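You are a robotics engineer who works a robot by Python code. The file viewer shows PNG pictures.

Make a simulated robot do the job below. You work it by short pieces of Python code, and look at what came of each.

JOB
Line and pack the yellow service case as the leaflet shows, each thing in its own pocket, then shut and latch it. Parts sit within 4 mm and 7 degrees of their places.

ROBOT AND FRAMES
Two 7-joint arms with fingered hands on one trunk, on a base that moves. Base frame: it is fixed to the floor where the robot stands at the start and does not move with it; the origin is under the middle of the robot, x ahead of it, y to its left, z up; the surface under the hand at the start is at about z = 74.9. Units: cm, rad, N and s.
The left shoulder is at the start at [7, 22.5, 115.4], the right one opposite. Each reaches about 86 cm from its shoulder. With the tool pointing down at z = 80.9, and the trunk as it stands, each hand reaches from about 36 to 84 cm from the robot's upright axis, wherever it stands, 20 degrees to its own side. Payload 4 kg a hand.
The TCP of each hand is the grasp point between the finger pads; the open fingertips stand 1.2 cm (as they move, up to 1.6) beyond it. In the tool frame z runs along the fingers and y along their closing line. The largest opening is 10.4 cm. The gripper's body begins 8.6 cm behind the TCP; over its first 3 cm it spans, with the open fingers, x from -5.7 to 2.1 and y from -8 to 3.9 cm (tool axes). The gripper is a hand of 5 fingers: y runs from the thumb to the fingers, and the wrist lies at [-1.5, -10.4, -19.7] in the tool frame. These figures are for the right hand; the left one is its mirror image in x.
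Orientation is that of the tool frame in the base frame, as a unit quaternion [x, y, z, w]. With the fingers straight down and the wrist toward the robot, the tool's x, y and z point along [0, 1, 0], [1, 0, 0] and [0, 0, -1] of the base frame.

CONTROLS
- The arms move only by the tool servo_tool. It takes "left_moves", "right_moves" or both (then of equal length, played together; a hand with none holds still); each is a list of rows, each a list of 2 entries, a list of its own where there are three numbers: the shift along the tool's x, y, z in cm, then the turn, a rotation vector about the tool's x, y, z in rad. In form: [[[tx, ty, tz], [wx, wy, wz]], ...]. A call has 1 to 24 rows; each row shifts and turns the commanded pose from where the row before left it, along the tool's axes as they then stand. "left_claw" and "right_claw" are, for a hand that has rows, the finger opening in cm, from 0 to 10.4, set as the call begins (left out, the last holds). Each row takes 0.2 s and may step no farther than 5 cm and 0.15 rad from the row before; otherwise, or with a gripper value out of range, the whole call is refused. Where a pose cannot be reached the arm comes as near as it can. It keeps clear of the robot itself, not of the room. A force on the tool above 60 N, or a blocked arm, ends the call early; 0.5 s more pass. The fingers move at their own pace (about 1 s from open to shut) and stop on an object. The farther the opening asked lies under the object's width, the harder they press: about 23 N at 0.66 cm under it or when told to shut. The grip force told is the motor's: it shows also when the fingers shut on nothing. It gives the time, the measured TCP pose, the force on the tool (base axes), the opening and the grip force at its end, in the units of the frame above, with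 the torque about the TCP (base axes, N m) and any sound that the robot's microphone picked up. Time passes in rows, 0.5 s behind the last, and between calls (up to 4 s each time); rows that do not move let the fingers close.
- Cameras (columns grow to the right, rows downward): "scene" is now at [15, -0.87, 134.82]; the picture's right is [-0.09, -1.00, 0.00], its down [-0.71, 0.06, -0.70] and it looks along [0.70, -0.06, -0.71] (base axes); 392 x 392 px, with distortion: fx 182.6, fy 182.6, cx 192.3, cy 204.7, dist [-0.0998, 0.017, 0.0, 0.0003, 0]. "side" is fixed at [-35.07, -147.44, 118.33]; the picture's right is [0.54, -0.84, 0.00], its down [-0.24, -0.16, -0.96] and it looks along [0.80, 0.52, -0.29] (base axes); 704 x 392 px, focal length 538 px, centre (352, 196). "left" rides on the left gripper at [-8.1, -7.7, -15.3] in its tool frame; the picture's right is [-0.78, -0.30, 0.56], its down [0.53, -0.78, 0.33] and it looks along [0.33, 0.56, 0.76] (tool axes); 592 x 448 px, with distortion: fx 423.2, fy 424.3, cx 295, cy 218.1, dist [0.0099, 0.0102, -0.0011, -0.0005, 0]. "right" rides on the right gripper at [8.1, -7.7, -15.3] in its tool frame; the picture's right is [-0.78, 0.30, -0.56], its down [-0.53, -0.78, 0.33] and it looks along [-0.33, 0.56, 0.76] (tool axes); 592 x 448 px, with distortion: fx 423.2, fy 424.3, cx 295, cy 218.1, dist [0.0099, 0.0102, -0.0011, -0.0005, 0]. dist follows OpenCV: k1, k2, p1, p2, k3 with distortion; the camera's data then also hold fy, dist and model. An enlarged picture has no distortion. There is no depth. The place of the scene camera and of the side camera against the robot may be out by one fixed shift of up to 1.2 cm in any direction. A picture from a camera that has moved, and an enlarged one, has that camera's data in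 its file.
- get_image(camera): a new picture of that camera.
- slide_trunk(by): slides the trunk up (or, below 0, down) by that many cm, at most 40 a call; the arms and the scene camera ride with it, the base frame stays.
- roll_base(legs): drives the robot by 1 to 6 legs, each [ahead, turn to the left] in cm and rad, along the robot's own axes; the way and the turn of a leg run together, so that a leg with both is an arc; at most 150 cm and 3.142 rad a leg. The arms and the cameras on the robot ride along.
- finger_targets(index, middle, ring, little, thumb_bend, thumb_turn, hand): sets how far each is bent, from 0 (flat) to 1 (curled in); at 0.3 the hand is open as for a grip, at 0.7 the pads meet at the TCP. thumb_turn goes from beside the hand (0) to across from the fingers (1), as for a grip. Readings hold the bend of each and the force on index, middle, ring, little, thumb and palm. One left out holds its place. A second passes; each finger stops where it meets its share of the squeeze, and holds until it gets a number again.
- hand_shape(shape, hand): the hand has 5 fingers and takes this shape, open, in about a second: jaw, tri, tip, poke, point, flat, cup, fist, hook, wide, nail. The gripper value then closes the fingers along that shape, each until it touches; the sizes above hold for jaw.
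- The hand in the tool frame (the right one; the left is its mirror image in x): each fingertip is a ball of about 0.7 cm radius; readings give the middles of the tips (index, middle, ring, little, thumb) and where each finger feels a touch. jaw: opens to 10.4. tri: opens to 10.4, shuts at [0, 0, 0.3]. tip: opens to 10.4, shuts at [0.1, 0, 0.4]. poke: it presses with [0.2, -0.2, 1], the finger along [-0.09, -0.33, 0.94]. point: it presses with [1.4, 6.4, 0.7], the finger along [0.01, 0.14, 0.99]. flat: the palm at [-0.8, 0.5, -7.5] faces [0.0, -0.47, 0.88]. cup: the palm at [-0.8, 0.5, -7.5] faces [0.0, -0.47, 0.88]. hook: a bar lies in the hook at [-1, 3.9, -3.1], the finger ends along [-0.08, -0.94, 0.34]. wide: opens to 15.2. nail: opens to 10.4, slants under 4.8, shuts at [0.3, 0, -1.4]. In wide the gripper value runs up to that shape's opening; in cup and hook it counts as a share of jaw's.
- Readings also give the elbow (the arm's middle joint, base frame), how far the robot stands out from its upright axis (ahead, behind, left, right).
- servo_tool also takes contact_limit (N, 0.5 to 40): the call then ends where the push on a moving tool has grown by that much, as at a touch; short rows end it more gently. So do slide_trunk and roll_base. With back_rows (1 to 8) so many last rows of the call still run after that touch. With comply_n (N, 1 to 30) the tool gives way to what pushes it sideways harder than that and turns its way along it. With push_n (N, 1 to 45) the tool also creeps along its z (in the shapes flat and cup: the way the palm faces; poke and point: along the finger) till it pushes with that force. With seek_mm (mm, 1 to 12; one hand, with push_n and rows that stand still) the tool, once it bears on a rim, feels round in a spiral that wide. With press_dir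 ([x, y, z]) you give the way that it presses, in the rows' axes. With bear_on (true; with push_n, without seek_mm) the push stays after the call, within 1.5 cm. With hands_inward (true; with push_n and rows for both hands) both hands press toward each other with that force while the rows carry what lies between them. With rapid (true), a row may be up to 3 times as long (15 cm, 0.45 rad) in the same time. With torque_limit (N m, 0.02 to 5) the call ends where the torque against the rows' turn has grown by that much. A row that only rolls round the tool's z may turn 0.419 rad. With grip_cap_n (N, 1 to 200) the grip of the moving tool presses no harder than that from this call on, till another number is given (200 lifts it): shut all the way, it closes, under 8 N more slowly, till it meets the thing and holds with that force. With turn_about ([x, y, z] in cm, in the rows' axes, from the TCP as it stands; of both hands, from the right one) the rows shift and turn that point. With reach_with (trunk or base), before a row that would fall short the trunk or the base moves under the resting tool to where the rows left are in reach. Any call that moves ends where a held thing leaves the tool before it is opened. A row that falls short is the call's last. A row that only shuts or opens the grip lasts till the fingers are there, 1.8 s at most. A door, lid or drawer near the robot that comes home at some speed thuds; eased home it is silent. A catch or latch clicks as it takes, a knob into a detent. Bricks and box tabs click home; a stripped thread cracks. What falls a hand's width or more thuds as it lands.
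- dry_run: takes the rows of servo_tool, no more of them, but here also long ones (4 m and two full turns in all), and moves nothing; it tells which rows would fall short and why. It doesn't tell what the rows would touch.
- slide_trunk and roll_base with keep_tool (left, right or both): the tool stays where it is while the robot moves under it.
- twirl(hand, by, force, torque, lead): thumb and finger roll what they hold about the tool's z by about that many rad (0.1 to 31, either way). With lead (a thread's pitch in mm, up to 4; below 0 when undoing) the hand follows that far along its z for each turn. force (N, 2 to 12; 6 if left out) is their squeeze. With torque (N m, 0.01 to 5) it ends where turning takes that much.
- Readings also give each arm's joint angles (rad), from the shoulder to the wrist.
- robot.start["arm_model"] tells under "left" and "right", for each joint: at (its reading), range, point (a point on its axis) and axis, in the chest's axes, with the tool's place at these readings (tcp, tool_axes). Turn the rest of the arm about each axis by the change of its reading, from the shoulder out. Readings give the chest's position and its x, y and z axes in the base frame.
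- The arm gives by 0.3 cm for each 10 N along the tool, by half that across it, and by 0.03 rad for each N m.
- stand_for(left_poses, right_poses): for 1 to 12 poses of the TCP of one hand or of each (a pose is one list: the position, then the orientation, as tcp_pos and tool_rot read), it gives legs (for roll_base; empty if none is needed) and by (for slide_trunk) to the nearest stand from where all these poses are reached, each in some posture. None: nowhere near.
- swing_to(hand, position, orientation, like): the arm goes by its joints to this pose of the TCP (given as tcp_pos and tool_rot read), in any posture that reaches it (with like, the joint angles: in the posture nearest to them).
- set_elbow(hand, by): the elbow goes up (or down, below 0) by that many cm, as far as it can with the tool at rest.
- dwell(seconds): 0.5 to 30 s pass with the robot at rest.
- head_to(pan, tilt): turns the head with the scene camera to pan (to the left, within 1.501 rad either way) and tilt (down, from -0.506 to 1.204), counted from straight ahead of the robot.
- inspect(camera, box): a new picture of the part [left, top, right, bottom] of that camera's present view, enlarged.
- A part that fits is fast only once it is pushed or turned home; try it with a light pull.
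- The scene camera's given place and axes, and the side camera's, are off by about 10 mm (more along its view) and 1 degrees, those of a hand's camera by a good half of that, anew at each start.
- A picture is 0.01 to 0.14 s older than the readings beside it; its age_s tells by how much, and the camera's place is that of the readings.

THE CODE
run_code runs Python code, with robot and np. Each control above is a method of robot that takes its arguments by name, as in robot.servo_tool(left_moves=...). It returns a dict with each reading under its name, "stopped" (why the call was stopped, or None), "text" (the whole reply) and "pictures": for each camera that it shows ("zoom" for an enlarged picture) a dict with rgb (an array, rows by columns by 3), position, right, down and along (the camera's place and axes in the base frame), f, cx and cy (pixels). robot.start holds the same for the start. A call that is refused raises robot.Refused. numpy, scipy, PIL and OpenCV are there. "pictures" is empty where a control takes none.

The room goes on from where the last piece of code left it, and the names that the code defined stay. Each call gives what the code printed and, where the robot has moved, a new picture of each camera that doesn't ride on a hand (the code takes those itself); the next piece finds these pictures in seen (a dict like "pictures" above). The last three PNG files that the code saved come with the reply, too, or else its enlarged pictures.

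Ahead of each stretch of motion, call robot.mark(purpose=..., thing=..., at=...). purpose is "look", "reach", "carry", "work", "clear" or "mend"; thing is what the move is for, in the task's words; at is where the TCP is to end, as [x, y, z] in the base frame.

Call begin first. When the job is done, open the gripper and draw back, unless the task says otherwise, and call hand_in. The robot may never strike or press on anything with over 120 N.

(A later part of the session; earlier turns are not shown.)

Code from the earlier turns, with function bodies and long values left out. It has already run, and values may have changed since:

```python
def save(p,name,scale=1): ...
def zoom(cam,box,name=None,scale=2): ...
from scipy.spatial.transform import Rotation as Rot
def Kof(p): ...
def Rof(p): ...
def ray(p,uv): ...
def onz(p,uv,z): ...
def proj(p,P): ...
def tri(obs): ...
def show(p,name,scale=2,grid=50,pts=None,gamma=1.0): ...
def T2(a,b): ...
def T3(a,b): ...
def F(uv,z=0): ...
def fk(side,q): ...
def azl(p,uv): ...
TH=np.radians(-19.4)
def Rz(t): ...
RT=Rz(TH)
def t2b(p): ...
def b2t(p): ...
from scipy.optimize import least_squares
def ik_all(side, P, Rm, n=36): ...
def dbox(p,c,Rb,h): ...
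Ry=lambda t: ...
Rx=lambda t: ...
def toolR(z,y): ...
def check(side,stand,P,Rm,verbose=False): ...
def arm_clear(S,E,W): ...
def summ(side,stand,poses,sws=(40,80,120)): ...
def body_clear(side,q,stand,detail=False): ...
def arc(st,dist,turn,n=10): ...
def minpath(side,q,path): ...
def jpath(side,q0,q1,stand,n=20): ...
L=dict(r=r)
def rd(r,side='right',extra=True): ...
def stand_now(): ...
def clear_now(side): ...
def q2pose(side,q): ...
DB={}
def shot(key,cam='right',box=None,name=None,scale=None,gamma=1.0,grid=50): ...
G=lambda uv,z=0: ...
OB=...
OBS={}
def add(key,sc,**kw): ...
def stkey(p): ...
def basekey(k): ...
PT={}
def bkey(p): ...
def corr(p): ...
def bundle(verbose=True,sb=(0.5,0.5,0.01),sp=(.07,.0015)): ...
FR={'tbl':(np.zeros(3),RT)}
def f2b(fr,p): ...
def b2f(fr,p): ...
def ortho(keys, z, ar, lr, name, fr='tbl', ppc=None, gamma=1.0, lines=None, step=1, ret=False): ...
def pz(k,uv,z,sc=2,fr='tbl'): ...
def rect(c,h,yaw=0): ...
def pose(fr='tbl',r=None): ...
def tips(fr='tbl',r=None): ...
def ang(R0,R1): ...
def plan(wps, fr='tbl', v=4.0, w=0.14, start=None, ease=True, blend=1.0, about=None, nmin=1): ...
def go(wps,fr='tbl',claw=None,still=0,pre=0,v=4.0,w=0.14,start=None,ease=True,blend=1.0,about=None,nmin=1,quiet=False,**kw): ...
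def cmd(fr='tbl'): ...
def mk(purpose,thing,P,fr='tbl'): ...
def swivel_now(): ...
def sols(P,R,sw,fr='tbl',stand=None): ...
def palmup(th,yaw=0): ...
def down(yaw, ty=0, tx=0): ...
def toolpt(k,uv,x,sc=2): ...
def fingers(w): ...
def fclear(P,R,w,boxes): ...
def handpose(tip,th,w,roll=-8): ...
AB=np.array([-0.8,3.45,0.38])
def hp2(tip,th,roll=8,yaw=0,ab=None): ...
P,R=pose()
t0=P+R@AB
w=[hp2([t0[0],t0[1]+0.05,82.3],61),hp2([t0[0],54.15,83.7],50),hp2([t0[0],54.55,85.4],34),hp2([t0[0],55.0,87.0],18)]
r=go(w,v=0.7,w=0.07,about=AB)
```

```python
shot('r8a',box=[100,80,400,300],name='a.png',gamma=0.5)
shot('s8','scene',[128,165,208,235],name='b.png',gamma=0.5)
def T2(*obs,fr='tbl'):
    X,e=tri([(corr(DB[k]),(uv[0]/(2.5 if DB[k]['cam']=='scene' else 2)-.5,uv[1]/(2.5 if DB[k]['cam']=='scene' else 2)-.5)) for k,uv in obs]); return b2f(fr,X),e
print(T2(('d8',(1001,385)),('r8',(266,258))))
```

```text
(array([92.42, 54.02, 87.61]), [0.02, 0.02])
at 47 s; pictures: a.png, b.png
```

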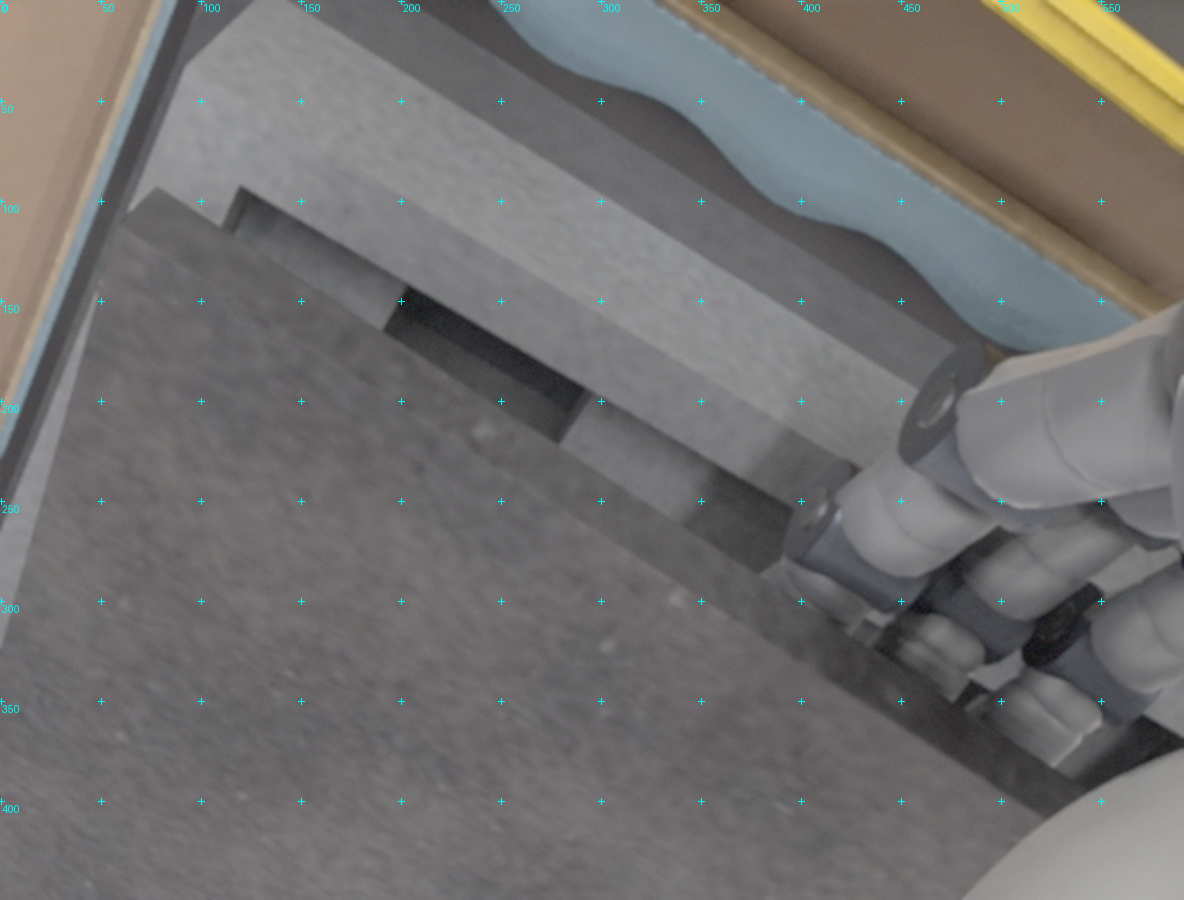

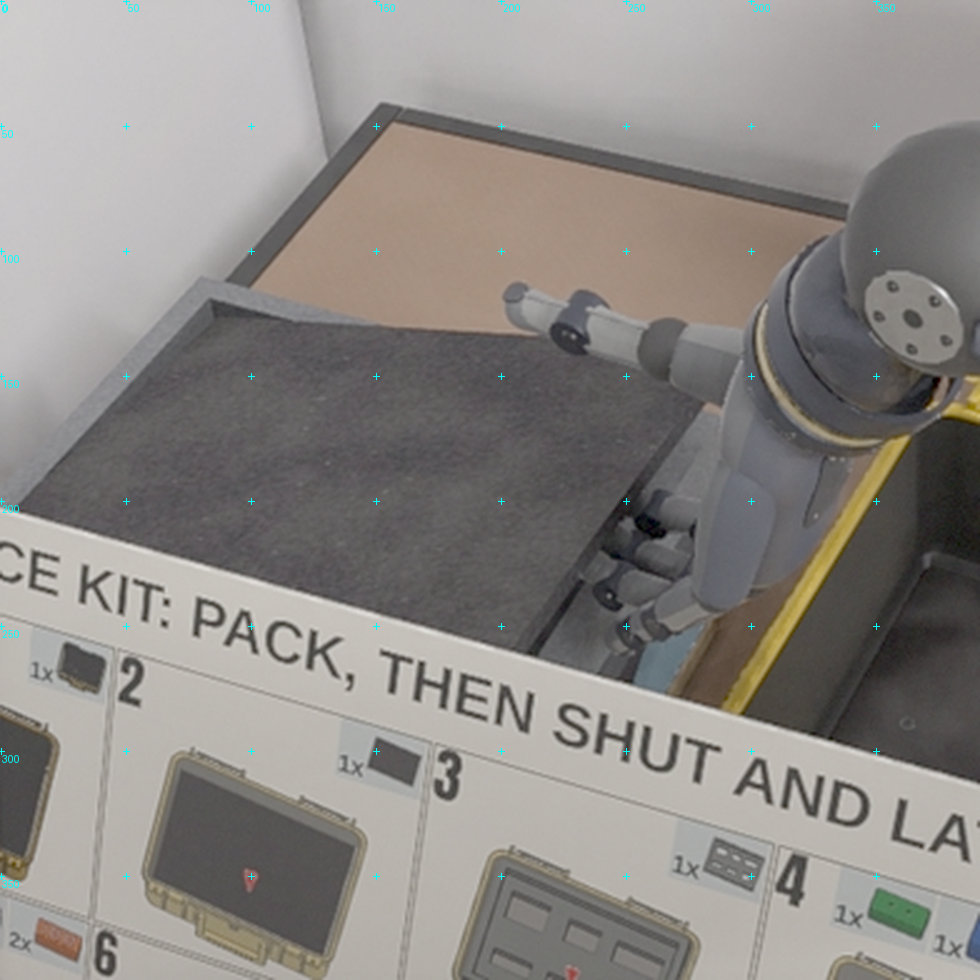

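```python
def SC(k): return 2.5 if DB[k]['cam']=='scene' else 2
def fitpose(obs,P0,R0=np.eye(3),fr='tbl',planar=False,z=None,lines=(),verbose=True):
    # obs: (key,(u,v) in shown px,model point); lines: (key,(u,v),pA,pB)
    qs={k:corr(DB[k]) for k in {o[0] for o in list(obs)+list(lines)}}
    def un(x):
        if planar: return np.array([P0[0]+x[0],P0[1]+x[1],P0[2]+(x[3] if z=='free' else 0)]),Rz(x[2])@R0
        return np.array(P0)+x[:3],Rot.from_rotvec(x[3:]).as_matrix()@R0
    def res(x):
        P,R=un(x); e=[proj(qs[k],f2b(fr,P+R@np.array(m,float)))[0]-(np.array(uv)/SC(k)-.5) for k,uv,m in obs]
        for k,uv,A,B in lines:
            a,b=proj(qs[k],f2b(fr,P+np.array([A,B],float)@R.T)); d=(b-a)/np.linalg.norm(b-a); v=np.array(uv)/SC(k)-.5-a; e.append([d[0]*v[1]-d[1]*v[0]])
        return np.concatenate(e)
    f=least_squares(res,np.zeros((4 if z=='free' else 3) if planar else 6),x_scale='jac'); P,R=un(f.x)
    if verbose: print('fit',P,'rot',np.degrees(Rot.from_matrix(R).as_rotvec()),'res',f.fun)
    return P,R
ha,hl,hz=9.85,12.85,0.39
Ps,Rs=fitpose([('d8',(366,378),(-ha,-hl,hz)),('d8',(366,405),(-ha,-hl,-hz)),('d8',(1001,385),(ha,-hl,hz)),('d8',(1002,406),(ha,-hl,-hz)),('d8',(180,483),(-ha,hl,-hz)),('r8a',(157,187),(ha,-hl,-hz)),('r8a',(118,228),(ha,-hl,hz)),('r8',(142,650),(ha,hl,hz)),('s8',(214,315),(ha,hl,hz))],[82.5,66,85.5],Rx(-0.2))
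print((tips()-Ps)@Rs+[0,hl,hz])
print([Ps+Rs@[a*ha,l*hl,-hz] for a in(-1,1) for l in (-1,1)])
```

```text
fit [82.88 67.12 85.35] rot [-12.07   4.74  -1.62] res [-3.61  1.5  -2.59  0.93 -1.16 -1.12 -0.77  0.6  -6.13 -1.42 -1.19 -0.65 -1.71 -1.39  0.65 -6.56  0.67 -5.44]
[[ 0.87  0.34 -0.52]
 [-0.82  0.61 -0.4 ]
 [-2.39  0.38 -0.75]
 [-4.1  -1.52 -2.86]
 [-0.52  1.21  8.92]]
[array([72.78, 54.84, 88.44]), array([73.28, 79.96, 83.05]), array([92.41, 54.11, 86.88]), array([92.9 , 79.24, 81.49])]
at 47 s; pictures: none, as the robot has not moved
```

```python
P,R=pose()
mk('reach','base foam pad: pinch its edge',P+[0,1.0,-0.2])
r=go([(P+[0.1,1.1,-0.2],R)],v=0.4,ease=False,quiet=True); print(tips())
shot('r9a',box=[100,80,400,300],name='a.png',gamma=0.5)
shot('d9','side',[110,85,227,150],name='b.png',gamma=0.5)
shot('s9','scene',[128,165,208,235],name='c.png',gamma=0.5)
```

```text
t 48.2 stop None | tcp [96.98 25.94 90.23] tbl [82.86 56.68 90.23] F [-0.6, 0.1, -0.1] T [0.0, 0.0, -0.02] w 8.05 gf 0.1
   rows 3 tbl [82.86 56.68 90.23] err [-0.04  0.06 -0.13] rot err [-0.1   0.08  0.05]
[[83.48 55.82 86.69]
 [81.82 56.16 86.89]
 [80.21 55.92 86.72]
 [78.3  53.69 85.2 ]
 [82.92 58.7  95.81]]
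at 48 s; pictures: scene, side, a.png, b.png, c.png
```

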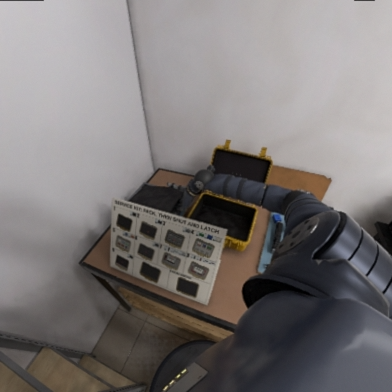

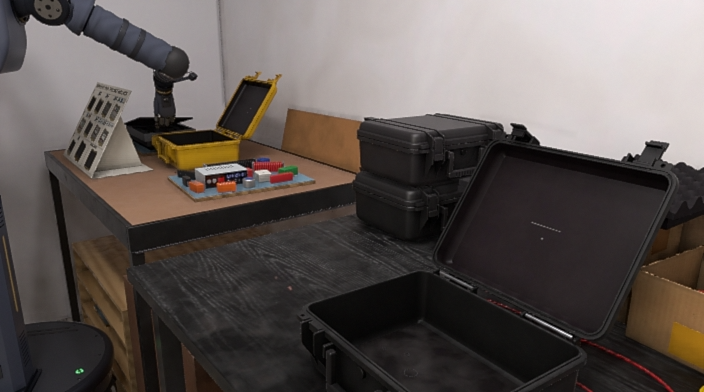

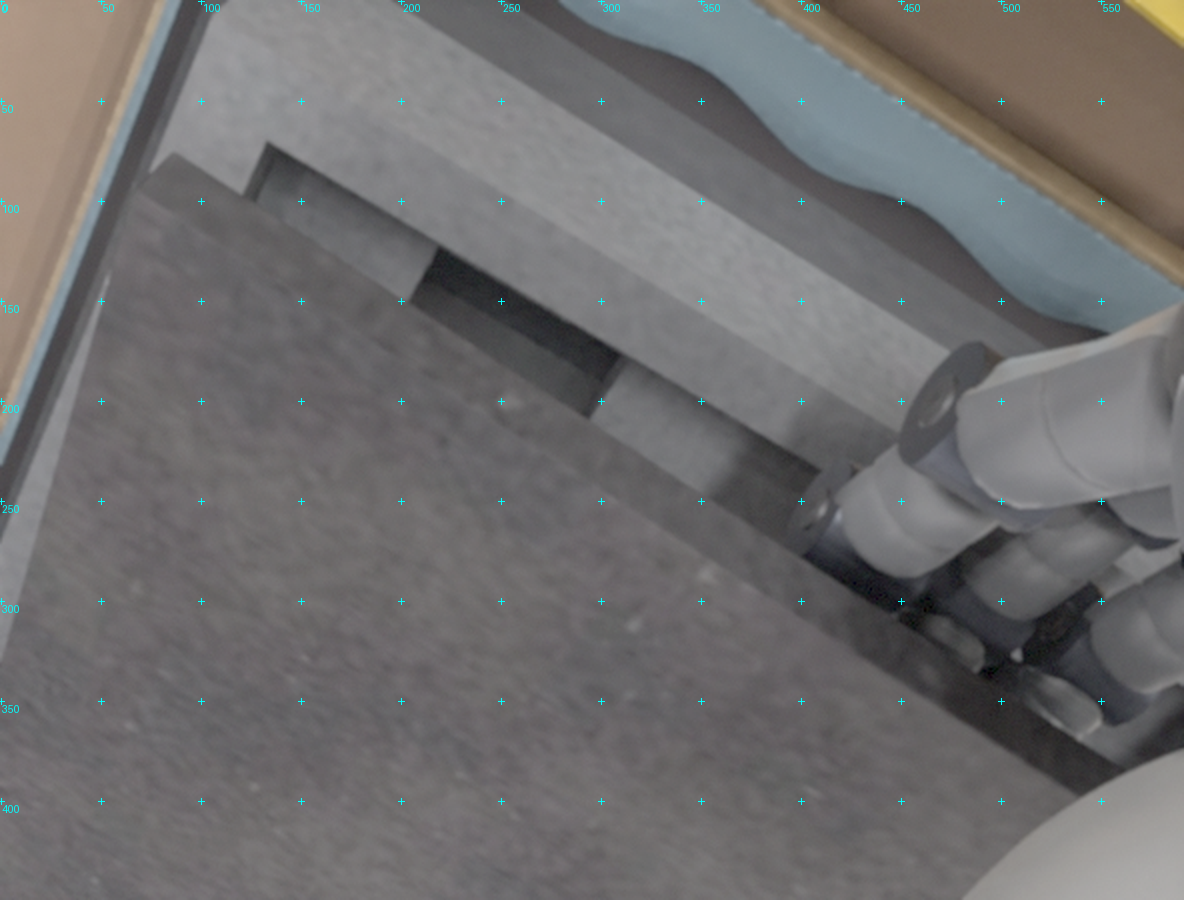

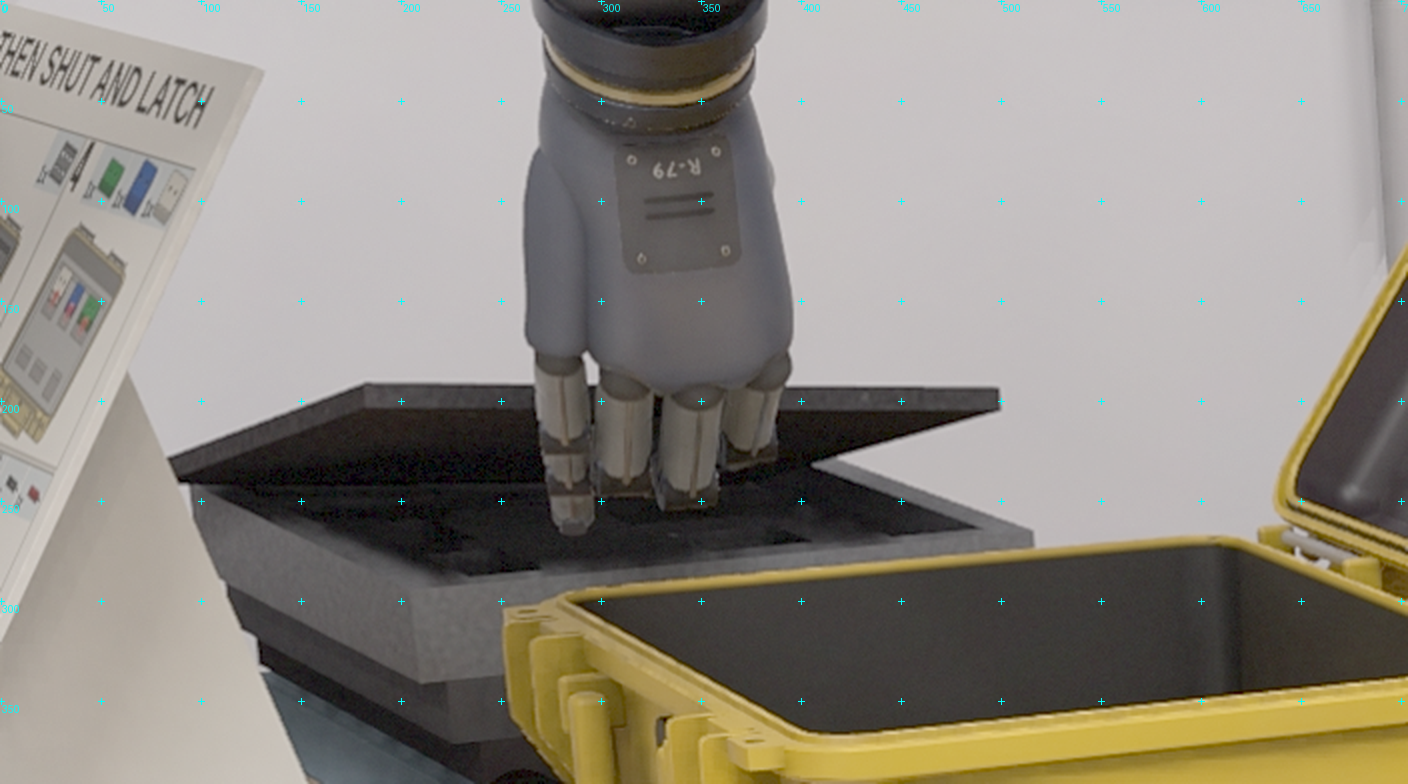

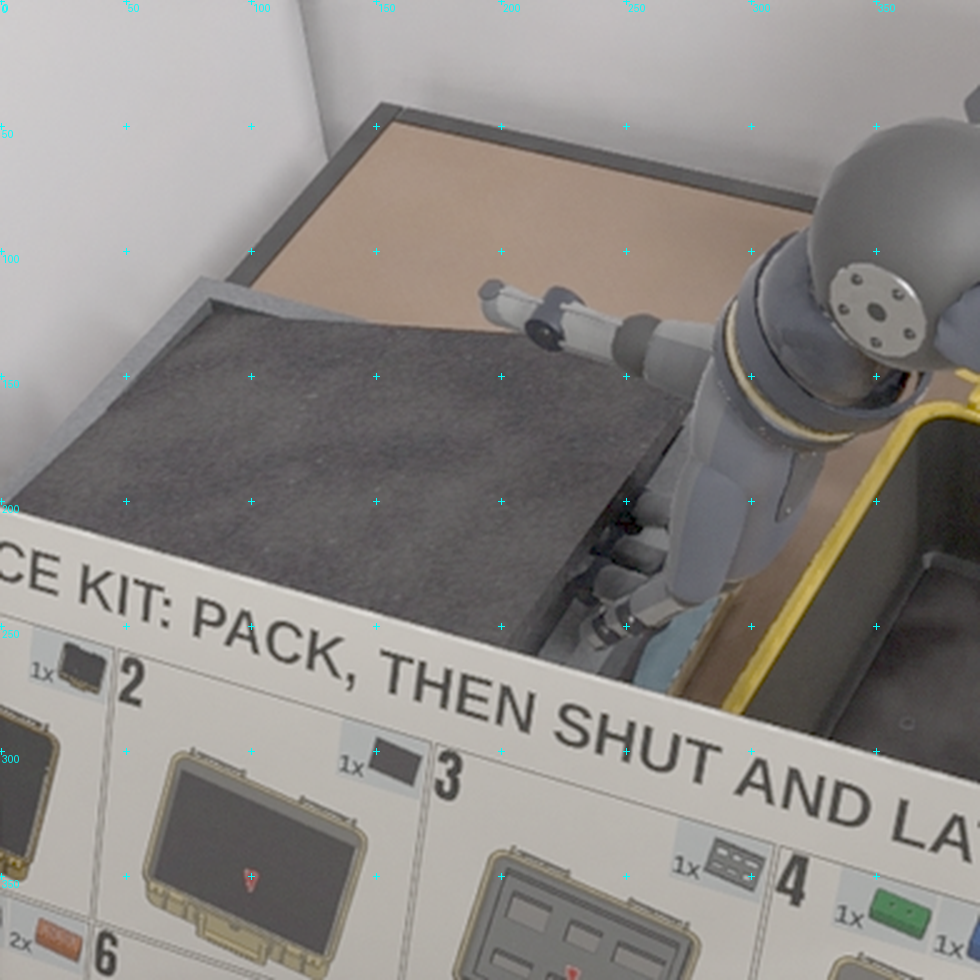

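```python
r=rd(robot.finger_targets(thumb_bend=0.5,thumb_turn=1.0,hand='right'),extra=False); print(r['right_fingertips'],r['right_bend'])
Z=[[0,0,0],[0,0,0]]
r=rd(robot.servo_tool(right_moves=[Z],right_claw=0,grip_cap_n=16)); print(tips(),r['right_fingertips'],r['right_bend'])
shot('r10',name='a.png',gamma=0.5)
shot('d10','side',[110,85,227,150],name='b.png',gamma=0.5)
shot('s10','scene',[128,165,208,235],name='c.png',gamma=0.5)
```

```text
t 49.2 stop None | tcp [96.93 25.95 90.22] tbl [82.81 56.67 90.22] F [0.3, -0.5, 0.4] T [0.01, -0.03, -0.02] w 5.45 gf 0.0
[[0.59, 3.63, 0.37], [-1.1, 3.34, 0.4], [-2.66, 3.58, 0.0], [-4.32, 5.72, -1.9], [-0.01, -3.39, 0.3]] [0.48, 0.49, 0.49, 0.3, 0.48, 1.0]
t 51.9 stop None | tcp [96.93 25.96 90.23] tbl [82.8  56.68 90.23] F [-0.1, 0.2, 1.0] T [0.06, 0.01, -0.01] w 0.0 gf 15.9
   q [0.351, 1.031, -0.511, 1.55, -2.087, 0.853, -0.047] elb [ 71.47  11.73 110.52] chest [24.46, 10.75, 126.43] ff [12.7, 1.8, 2.4, 0.1, 16.9, 0.0] clear {'leaf': (8.8, 10.6), 'table': (27.7, 8.4)}
   right_touch [[0.98, -0.24, 0.39], [-0.98, -0.35, 0.3], [-2.71, -0.47, 0.03], None, [0.14, -1.06, 0.31]]
[[83.87 56.85 89.96]
 [81.87 57.06 89.92]
 [80.08 57.14 90.14]
 [78.3  56.12 90.36]
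 [83.03 57.54 91.69]] [[1.02, 0.2, 0.39], [-0.99, 0.18, 0.32], [-2.76, -0.04, 0.08], [-4.38, 0.07, -1.19], [0.17, -1.66, 0.39]] [0.69, 0.72, 0.71, 0.72, 0.64, 1.0]
at 52 s; pictures: scene, side, a.png, b.png, c.png
```

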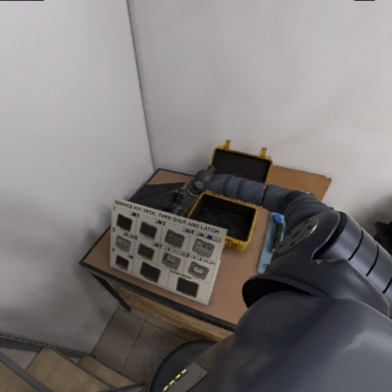

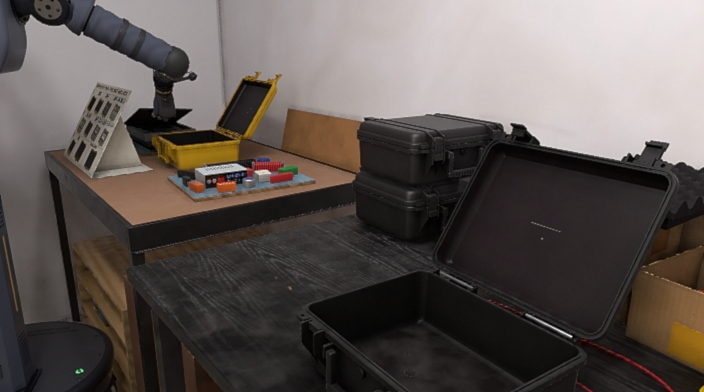

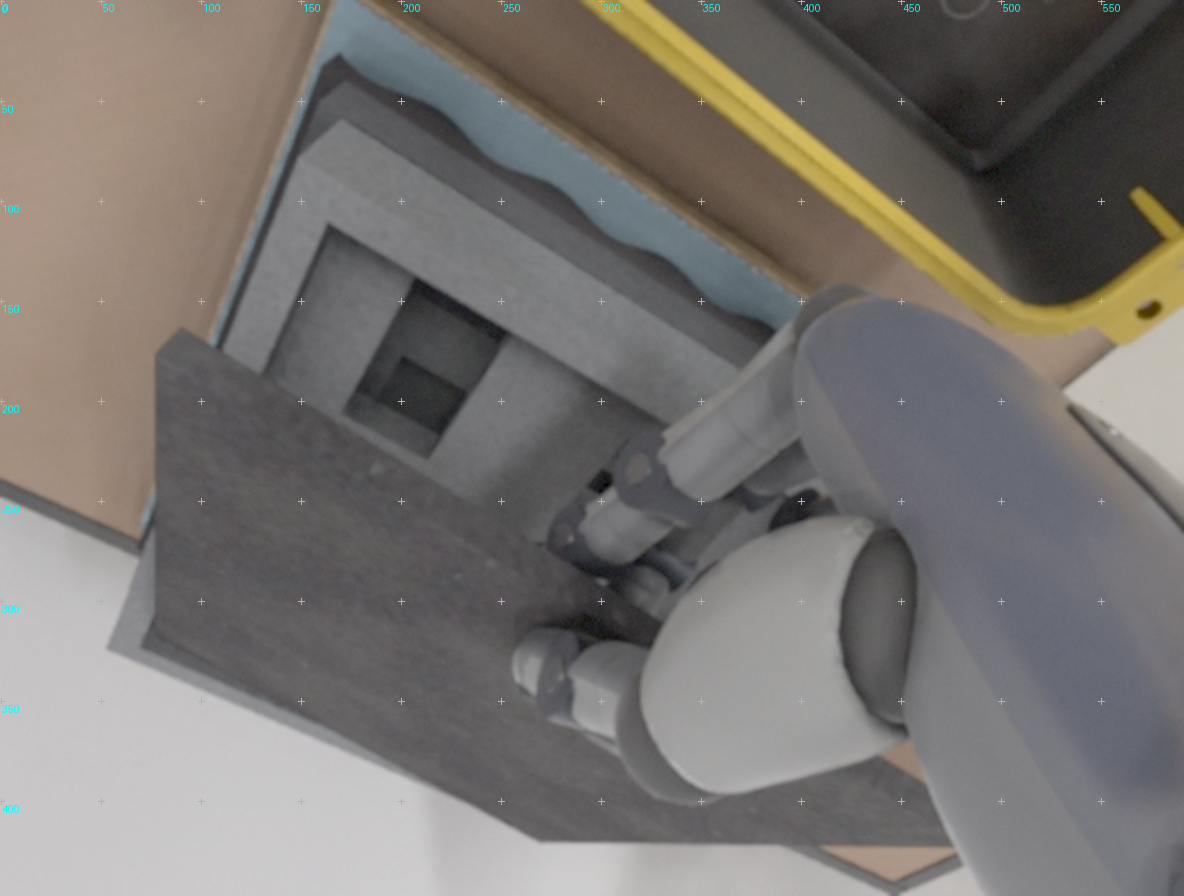

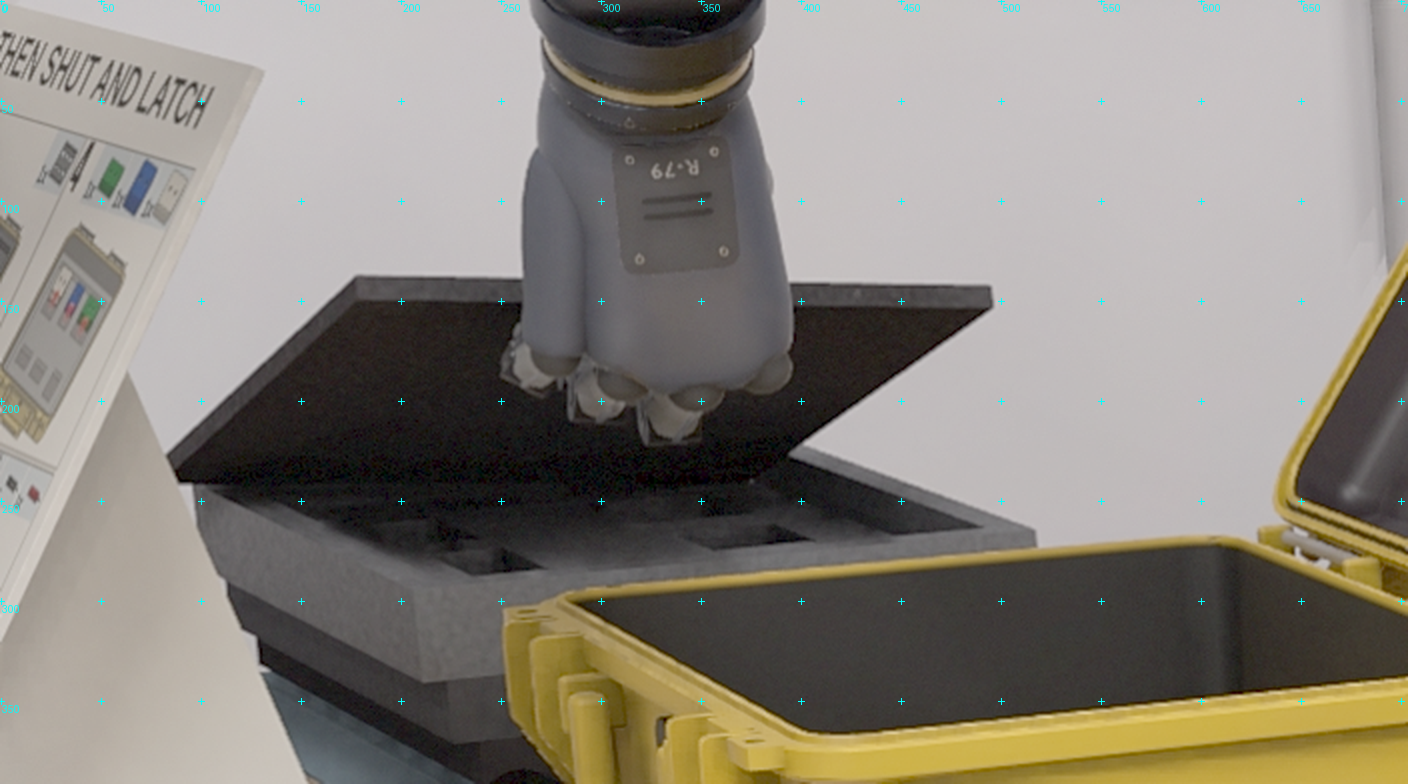

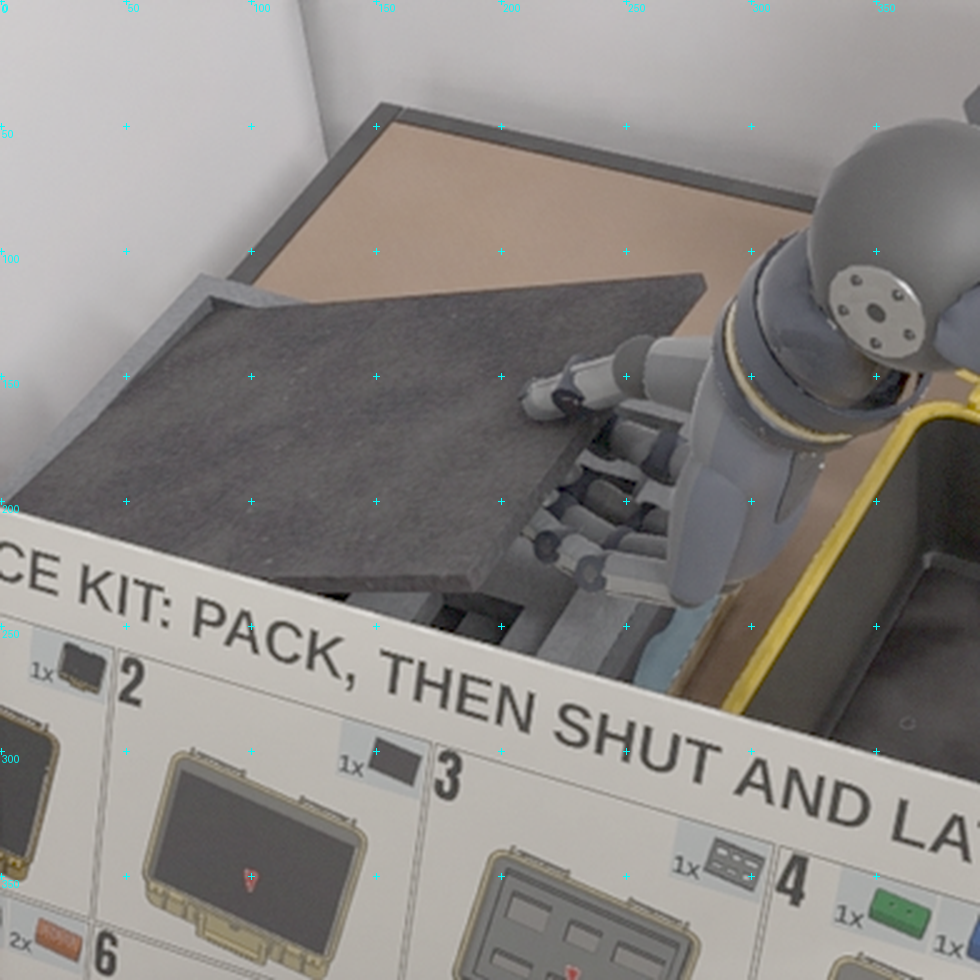

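```python
hm=(PT['holeL']+PT['holeR'])/2; dv=PT['holeL']-PT['holeR']; yw=np.arctan2(dv[1],dv[0])-np.pi/2
FR['case']=(np.r_[hm[:2],0]+Rz(yw)@[11.6,-0.05,0],Rz(yw)); print(b2t(FR['case'][0]),np.degrees(yw-TH))
CM={n:b2f('case',PT[n]) for n in('holeL','holeR','c1','c2','c3','c4','liddot')}; print(CM)
shot('s11','scene',[180,165,265,255],name='a.png',gamma=0.5)
shot('r11',box=[430,0,591,190],name='b.png',gamma=0.5)
ortho(['s4a'],83.45,(-15,15),(-16,16),'c.png','case',ppc=36,gamma=0.6)
```

```text
[85.35 34.56  0.  ] -5.165385522145093
{'holeL': array([-11.6 ,  11.87,  83.17]), 'holeR': array([-11.6 , -11.77,  83.13]), 'c1': array([-6.53,  9.18, 76.73]), 'c2': array([ 0.25, 10.1 , 75.14]), 'c3': array([ 1.97,  7.11, 75.07]), 'c4': array([-0.47,  3.55, 75.28]), 'liddot': array([19.58,  0.14, 90.65])}
at 52 s; pictures: a.png, b.png, c.png
```

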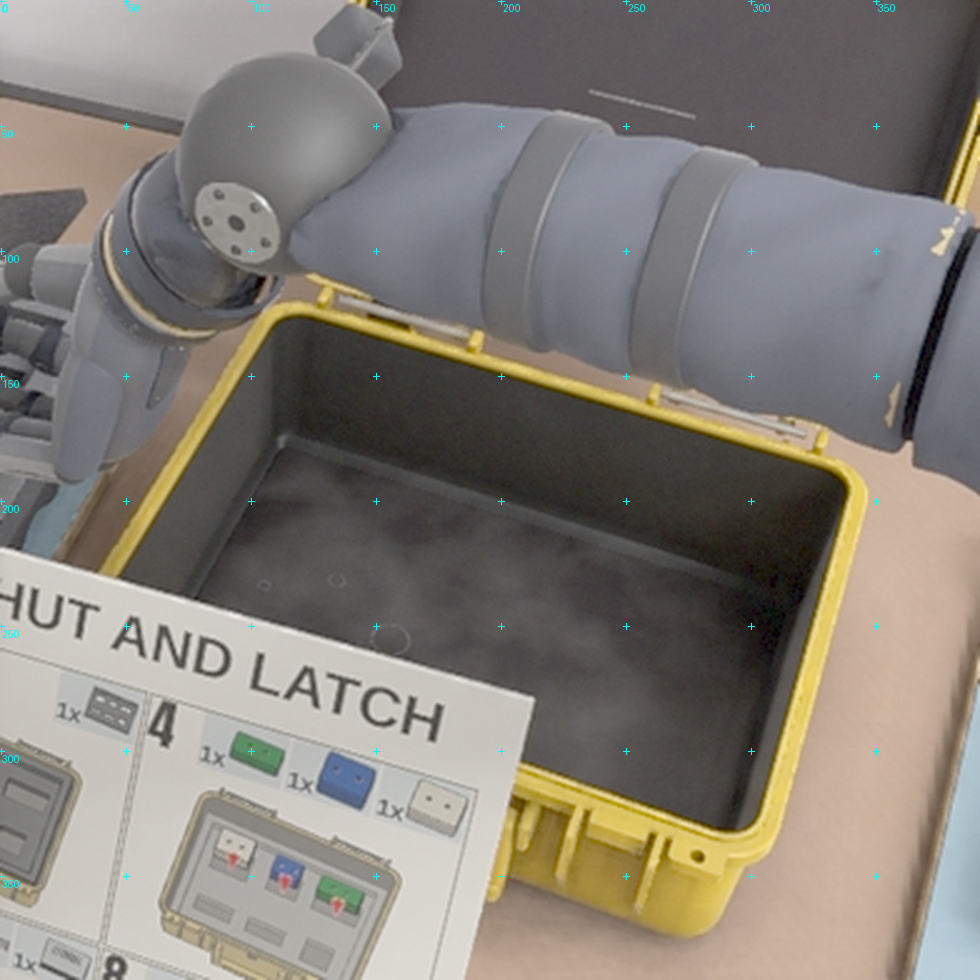

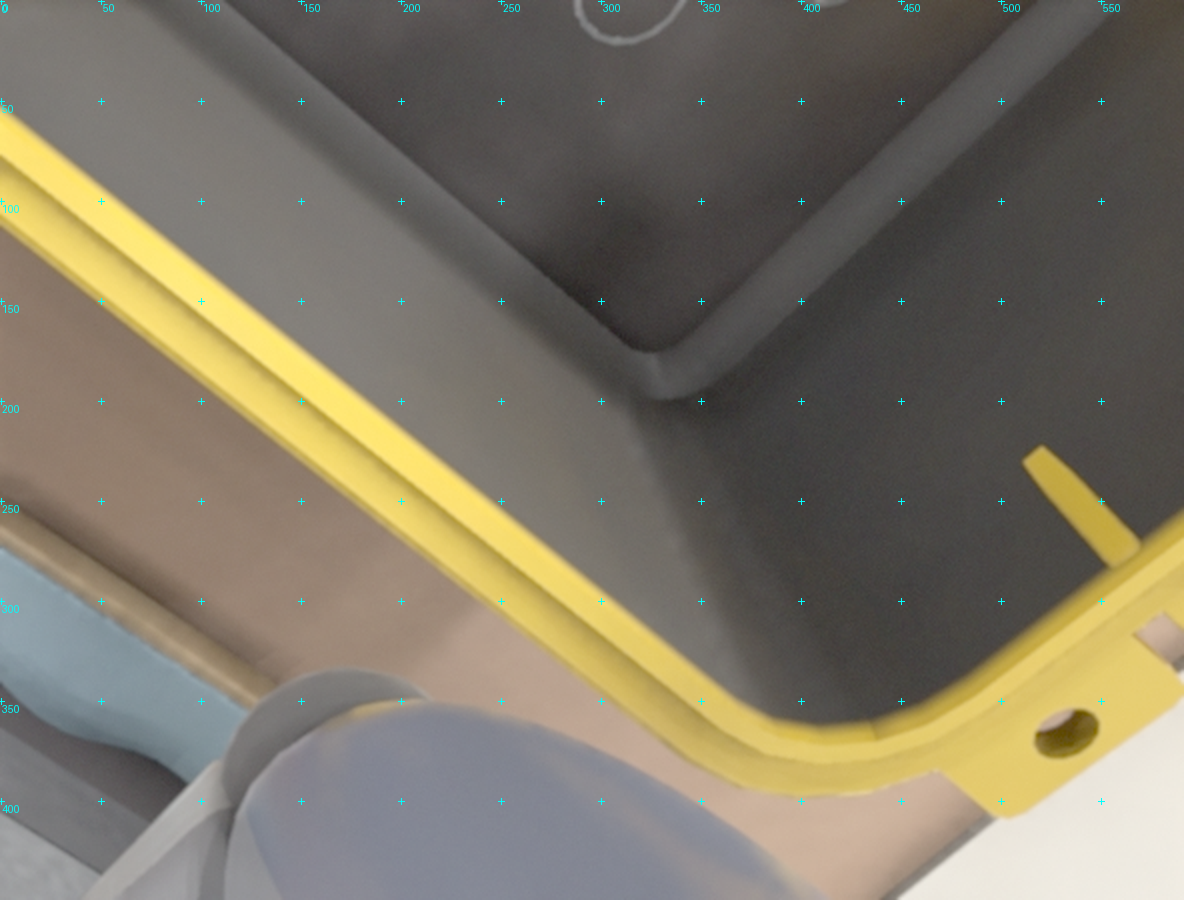

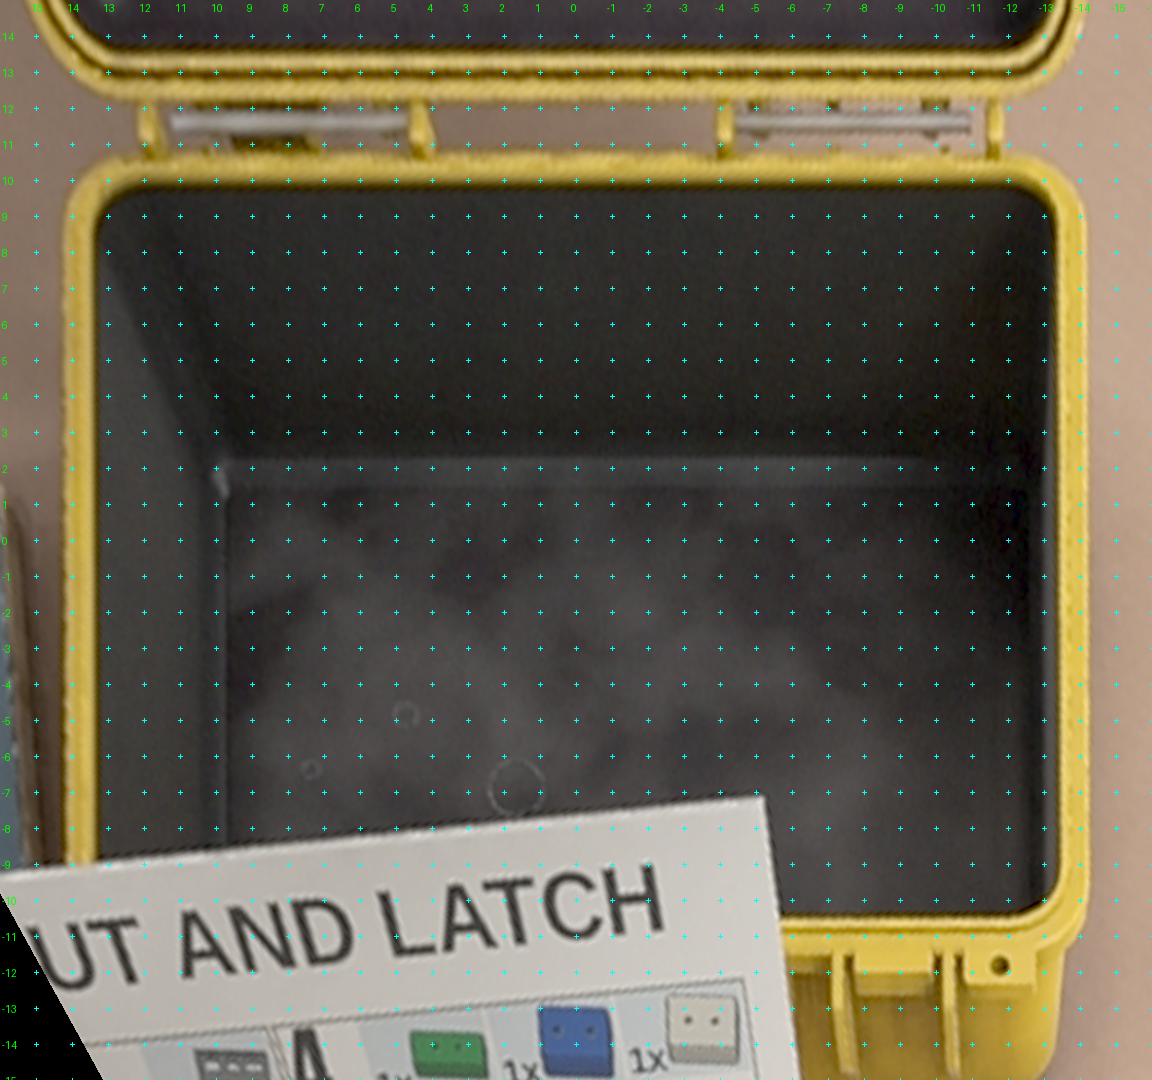

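```python
del OBS[('r4b','c1')]
SD=bundle()
hm=(PT['holeL']+PT['holeR'])/2; dv=PT['holeL']-PT['holeR']; yw=np.arctan2(dv[1],dv[0])-np.pi/2
FR['case']=(np.r_[hm[:2],0]+Rz(yw)@[11.55,0,0],Rz(yw)); print(b2t(FR['case'][0]),np.degrees(yw-TH))
FR['case0']=FR['case']
CM={n:b2f('case',PT[n]) for n in('holeL','holeR','c1','c2','c3','c4','liddot')}; print(CM)
for n,uv in dict(lugA=(309,193),lugB=(466,238),lugC=(653,298),lugD=(827,350)).items(): CM[n]=pz('s4a',uv,83.4,2.5,'case')
def setcase(obs,lines=()):
    o,R=FR['case']; P,Rn=fitpose([(k,uv,CM[n] if isinstance(n,str) else n) for k,uv,n in obs],b2t(o),RT.T@R,planar=True,lines=lines); FR['case']=(t2b(P),RT@Rn)
    OB['lid']=(P+Rn@[19.5,0,92.3],Rn@Ry(np.radians(35)),np.array([1.6,14.3,11.5]))
setcase([('s11',(697,856),'holeR'),('s11',(264,585),'c2'),('s11',(336,580),'c3'),('s11',(390,640),'c4'),('r11',(1066,733),'holeL'),('s11',(326,294),'lugA'),('s11',(475,340),'lugB'),('s11',(654,393),'lugC'),('s11',(821,438),'lugD')])
Ps,Rs=fitpose([('d10',(357,276),(-ha,-hl,hz)),('d10',(357,300),(-ha,-hl,-hz)),('d10',(991,286),(ha,-hl,hz)),('d10',(993,308),(ha,-hl,-hz)),('r10',(182,327),(ha,-hl,-hz)),('r10',(156,356),(ha,-hl,hz)),('r10',(140,647),(ha,hl,hz)),('r10',(540,841),(-ha,hl,hz)),('s10',(701,273),(ha,-hl,hz)),('s10',(472,574),(-ha,-hl,hz))],[82.5,66,85.5],Rx(-0.2))
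print((tips()-Ps)@Rs+[0,hl,hz])
def hold(P,R,fr='tbl'):
    Pt,Rt=pose(fr); L['held']=(Rt.T@(P-Pt),Rt.T@R)
def tcp_for(P,R):
    p,Rh=L['held']; Rt=R@Rh.T; return np.array(P)-Rt@p,Rt
def held_now(fr='tbl'):
    Pt,Rt=pose(fr); return Pt+Rt@L['held'][0],Rt@L['held'][1]
hold(Ps,Rs)
```

```text
cost 70.97705666856307 obs 374 nfev 12
scene [-0.71  0.61 -0.39] [ 0.61 -0.38 -0.13] sd [0.25 0.36 0.37] [0.1  0.13 0.15]
side [-0.61  0.48  1.81] [ 0.43 -0.5  -0.35] sd [0.43 0.49 0.5 ] [0.1  0.15 0.13]
right [ 0.05 -0.18 -0.22] [-0.01  0.09  0.44] sd [0.09 0.09 0.14] [0.12 0.09 0.14]
shift [-0.38  0.4  -0.55] [('b0', array([ 0.08,  0.03, -0.03])), ('b15_4_0.5', array([ 0.02, -0.1 , -0.06])), ('b25_10_0.8', array([-0.,  0.,  0.]))]
[('zm', 'psuFR', array([-0.3,  3.2]))]
[85.29 34.59  0.  ] -5.140005648521877
{'holeL': array([-11.55,  11.82,  83.31]), 'holeR': array([-11.55, -11.82,  83.26]), 'c1': array([-5.52,  9.79, 75.3 ]), 'c2': array([ 0.3 , 10.03, 75.28]), 'c3': array([ 2.02,  7.04, 75.22]), 'c4': array([-0.33,  3.52, 75.3 ]), 'liddot': array([19.63,  0.07, 90.79])}
fit [85.12 33.94  0.  ] rot [ 0.    0.   -3.78] res [-1.78  1.74 -1.48  0.72 -1.18  0.97 -1.32  0.62 -0.38 -2.38 -1.17  2.3  -0.73  0.09 -0.9   0.56 -1.47  1.22]
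fit [82.66 67.37 87.06] rot [-19.04   4.46   0.02] res [-3.54  1.17 -1.98  1.87 -2.47 -1.75 -1.97 -0.76 -2.58 -3.04 -3.4  -2.82  3.85 -1.52 -0.38  4.05 -0.38  0.01 -2.78  1.89]
[[ 1.11  1.95 -0.21]
 [-0.88  2.18 -0.33]
 [-2.68  2.21 -0.24]
 [-4.46  1.2  -0.5 ]
 [ 0.14  2.05  1.58]]
at 52 s; pictures: none, as the robot has not moved
```

```python
def sheet_at(edge_l,edge_z,phi,a=0,hz=0.39):
    R=Rx(np.radians(-phi)); return np.array([a,edge_l,edge_z])-R@[0,hl,-hz],R
Pn,Rn=held_now('case')
w1=tcp_for(Pn+[0,-0.8,2.0],Rn)
w2=tcp_for(Pn+[0.8,-6,5.5],Rx(np.radians(-17))@Rz(np.radians(2)))
w3=tcp_for(*sheet_at(11.8,86.0,22))
print(w1[0],w2[0],w3[0],sols(*w3,80,'case'))
mk('carry','base foam pad',w3[0],'case')
r=go([w1,w2,w3],fr='case',v=[0.8,2,3],w=0.06); print(r['right_fingertips'],swivel_now())
shot('r12',name='a.png',gamma=0.5)
shot('d12','side',[130,70,260,175],name='b.png',gamma=0.5)
shot('s12','scene',[175,165,270,260],name='c.png',gamma=0.5)
```

```text
[-3.81 21.74 92.23] [-3.43 16.41 95.35] [  0.03 -10.48  94.9 ] (39.04198510241347, [(22.4, array([-1.07,  0.73,  0.98,  1.96,  1.39, -0.97,  2.46])), (22.4, array([-1.07,  0.73,  0.98,  1.96, -1.75,  0.97, -0.68]))])
t 55.6 stop None | tcp [87.65 -6.07 94.92] tbl [84.69 23.39 94.92] F [0.5, 0.8, 0.4] T [-0.02, 0.01, 0.0] w 0.0 gf 16.6
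   q [0.464, 2.044, -1.55, 1.958, -2.347, -0.148, 0.529] elb [ 68.55  -1.62 138.55] chest [24.46, 10.73, 126.38] ff [12.4, 2.4, 1.3, 0.0, 16.0, 0.1] clear {}
   right_touch [[0.4, -0.07, 0.44], [-0.94, -0.29, 0.34], [-2.68, -0.51, 0.11], None, [-0.13, -0.9, 0.32]]
   rows 16 case [  0.26 -10.55  94.92] err [ 0.23 -0.08  0.02] rot err [ 0.37 -0.45 -0.13]
[[0.33, 0.49, 0.41], [-1.12, 0.31, 0.31], [-2.76, -0.04, 0.08], [-4.2, 0.09, -1.19], [-0.03, -1.4, 0.31]] (149.7102707820906, 39.06208361996819)
at 56 s; pictures: scene, side, a.png, b.png, c.png
```

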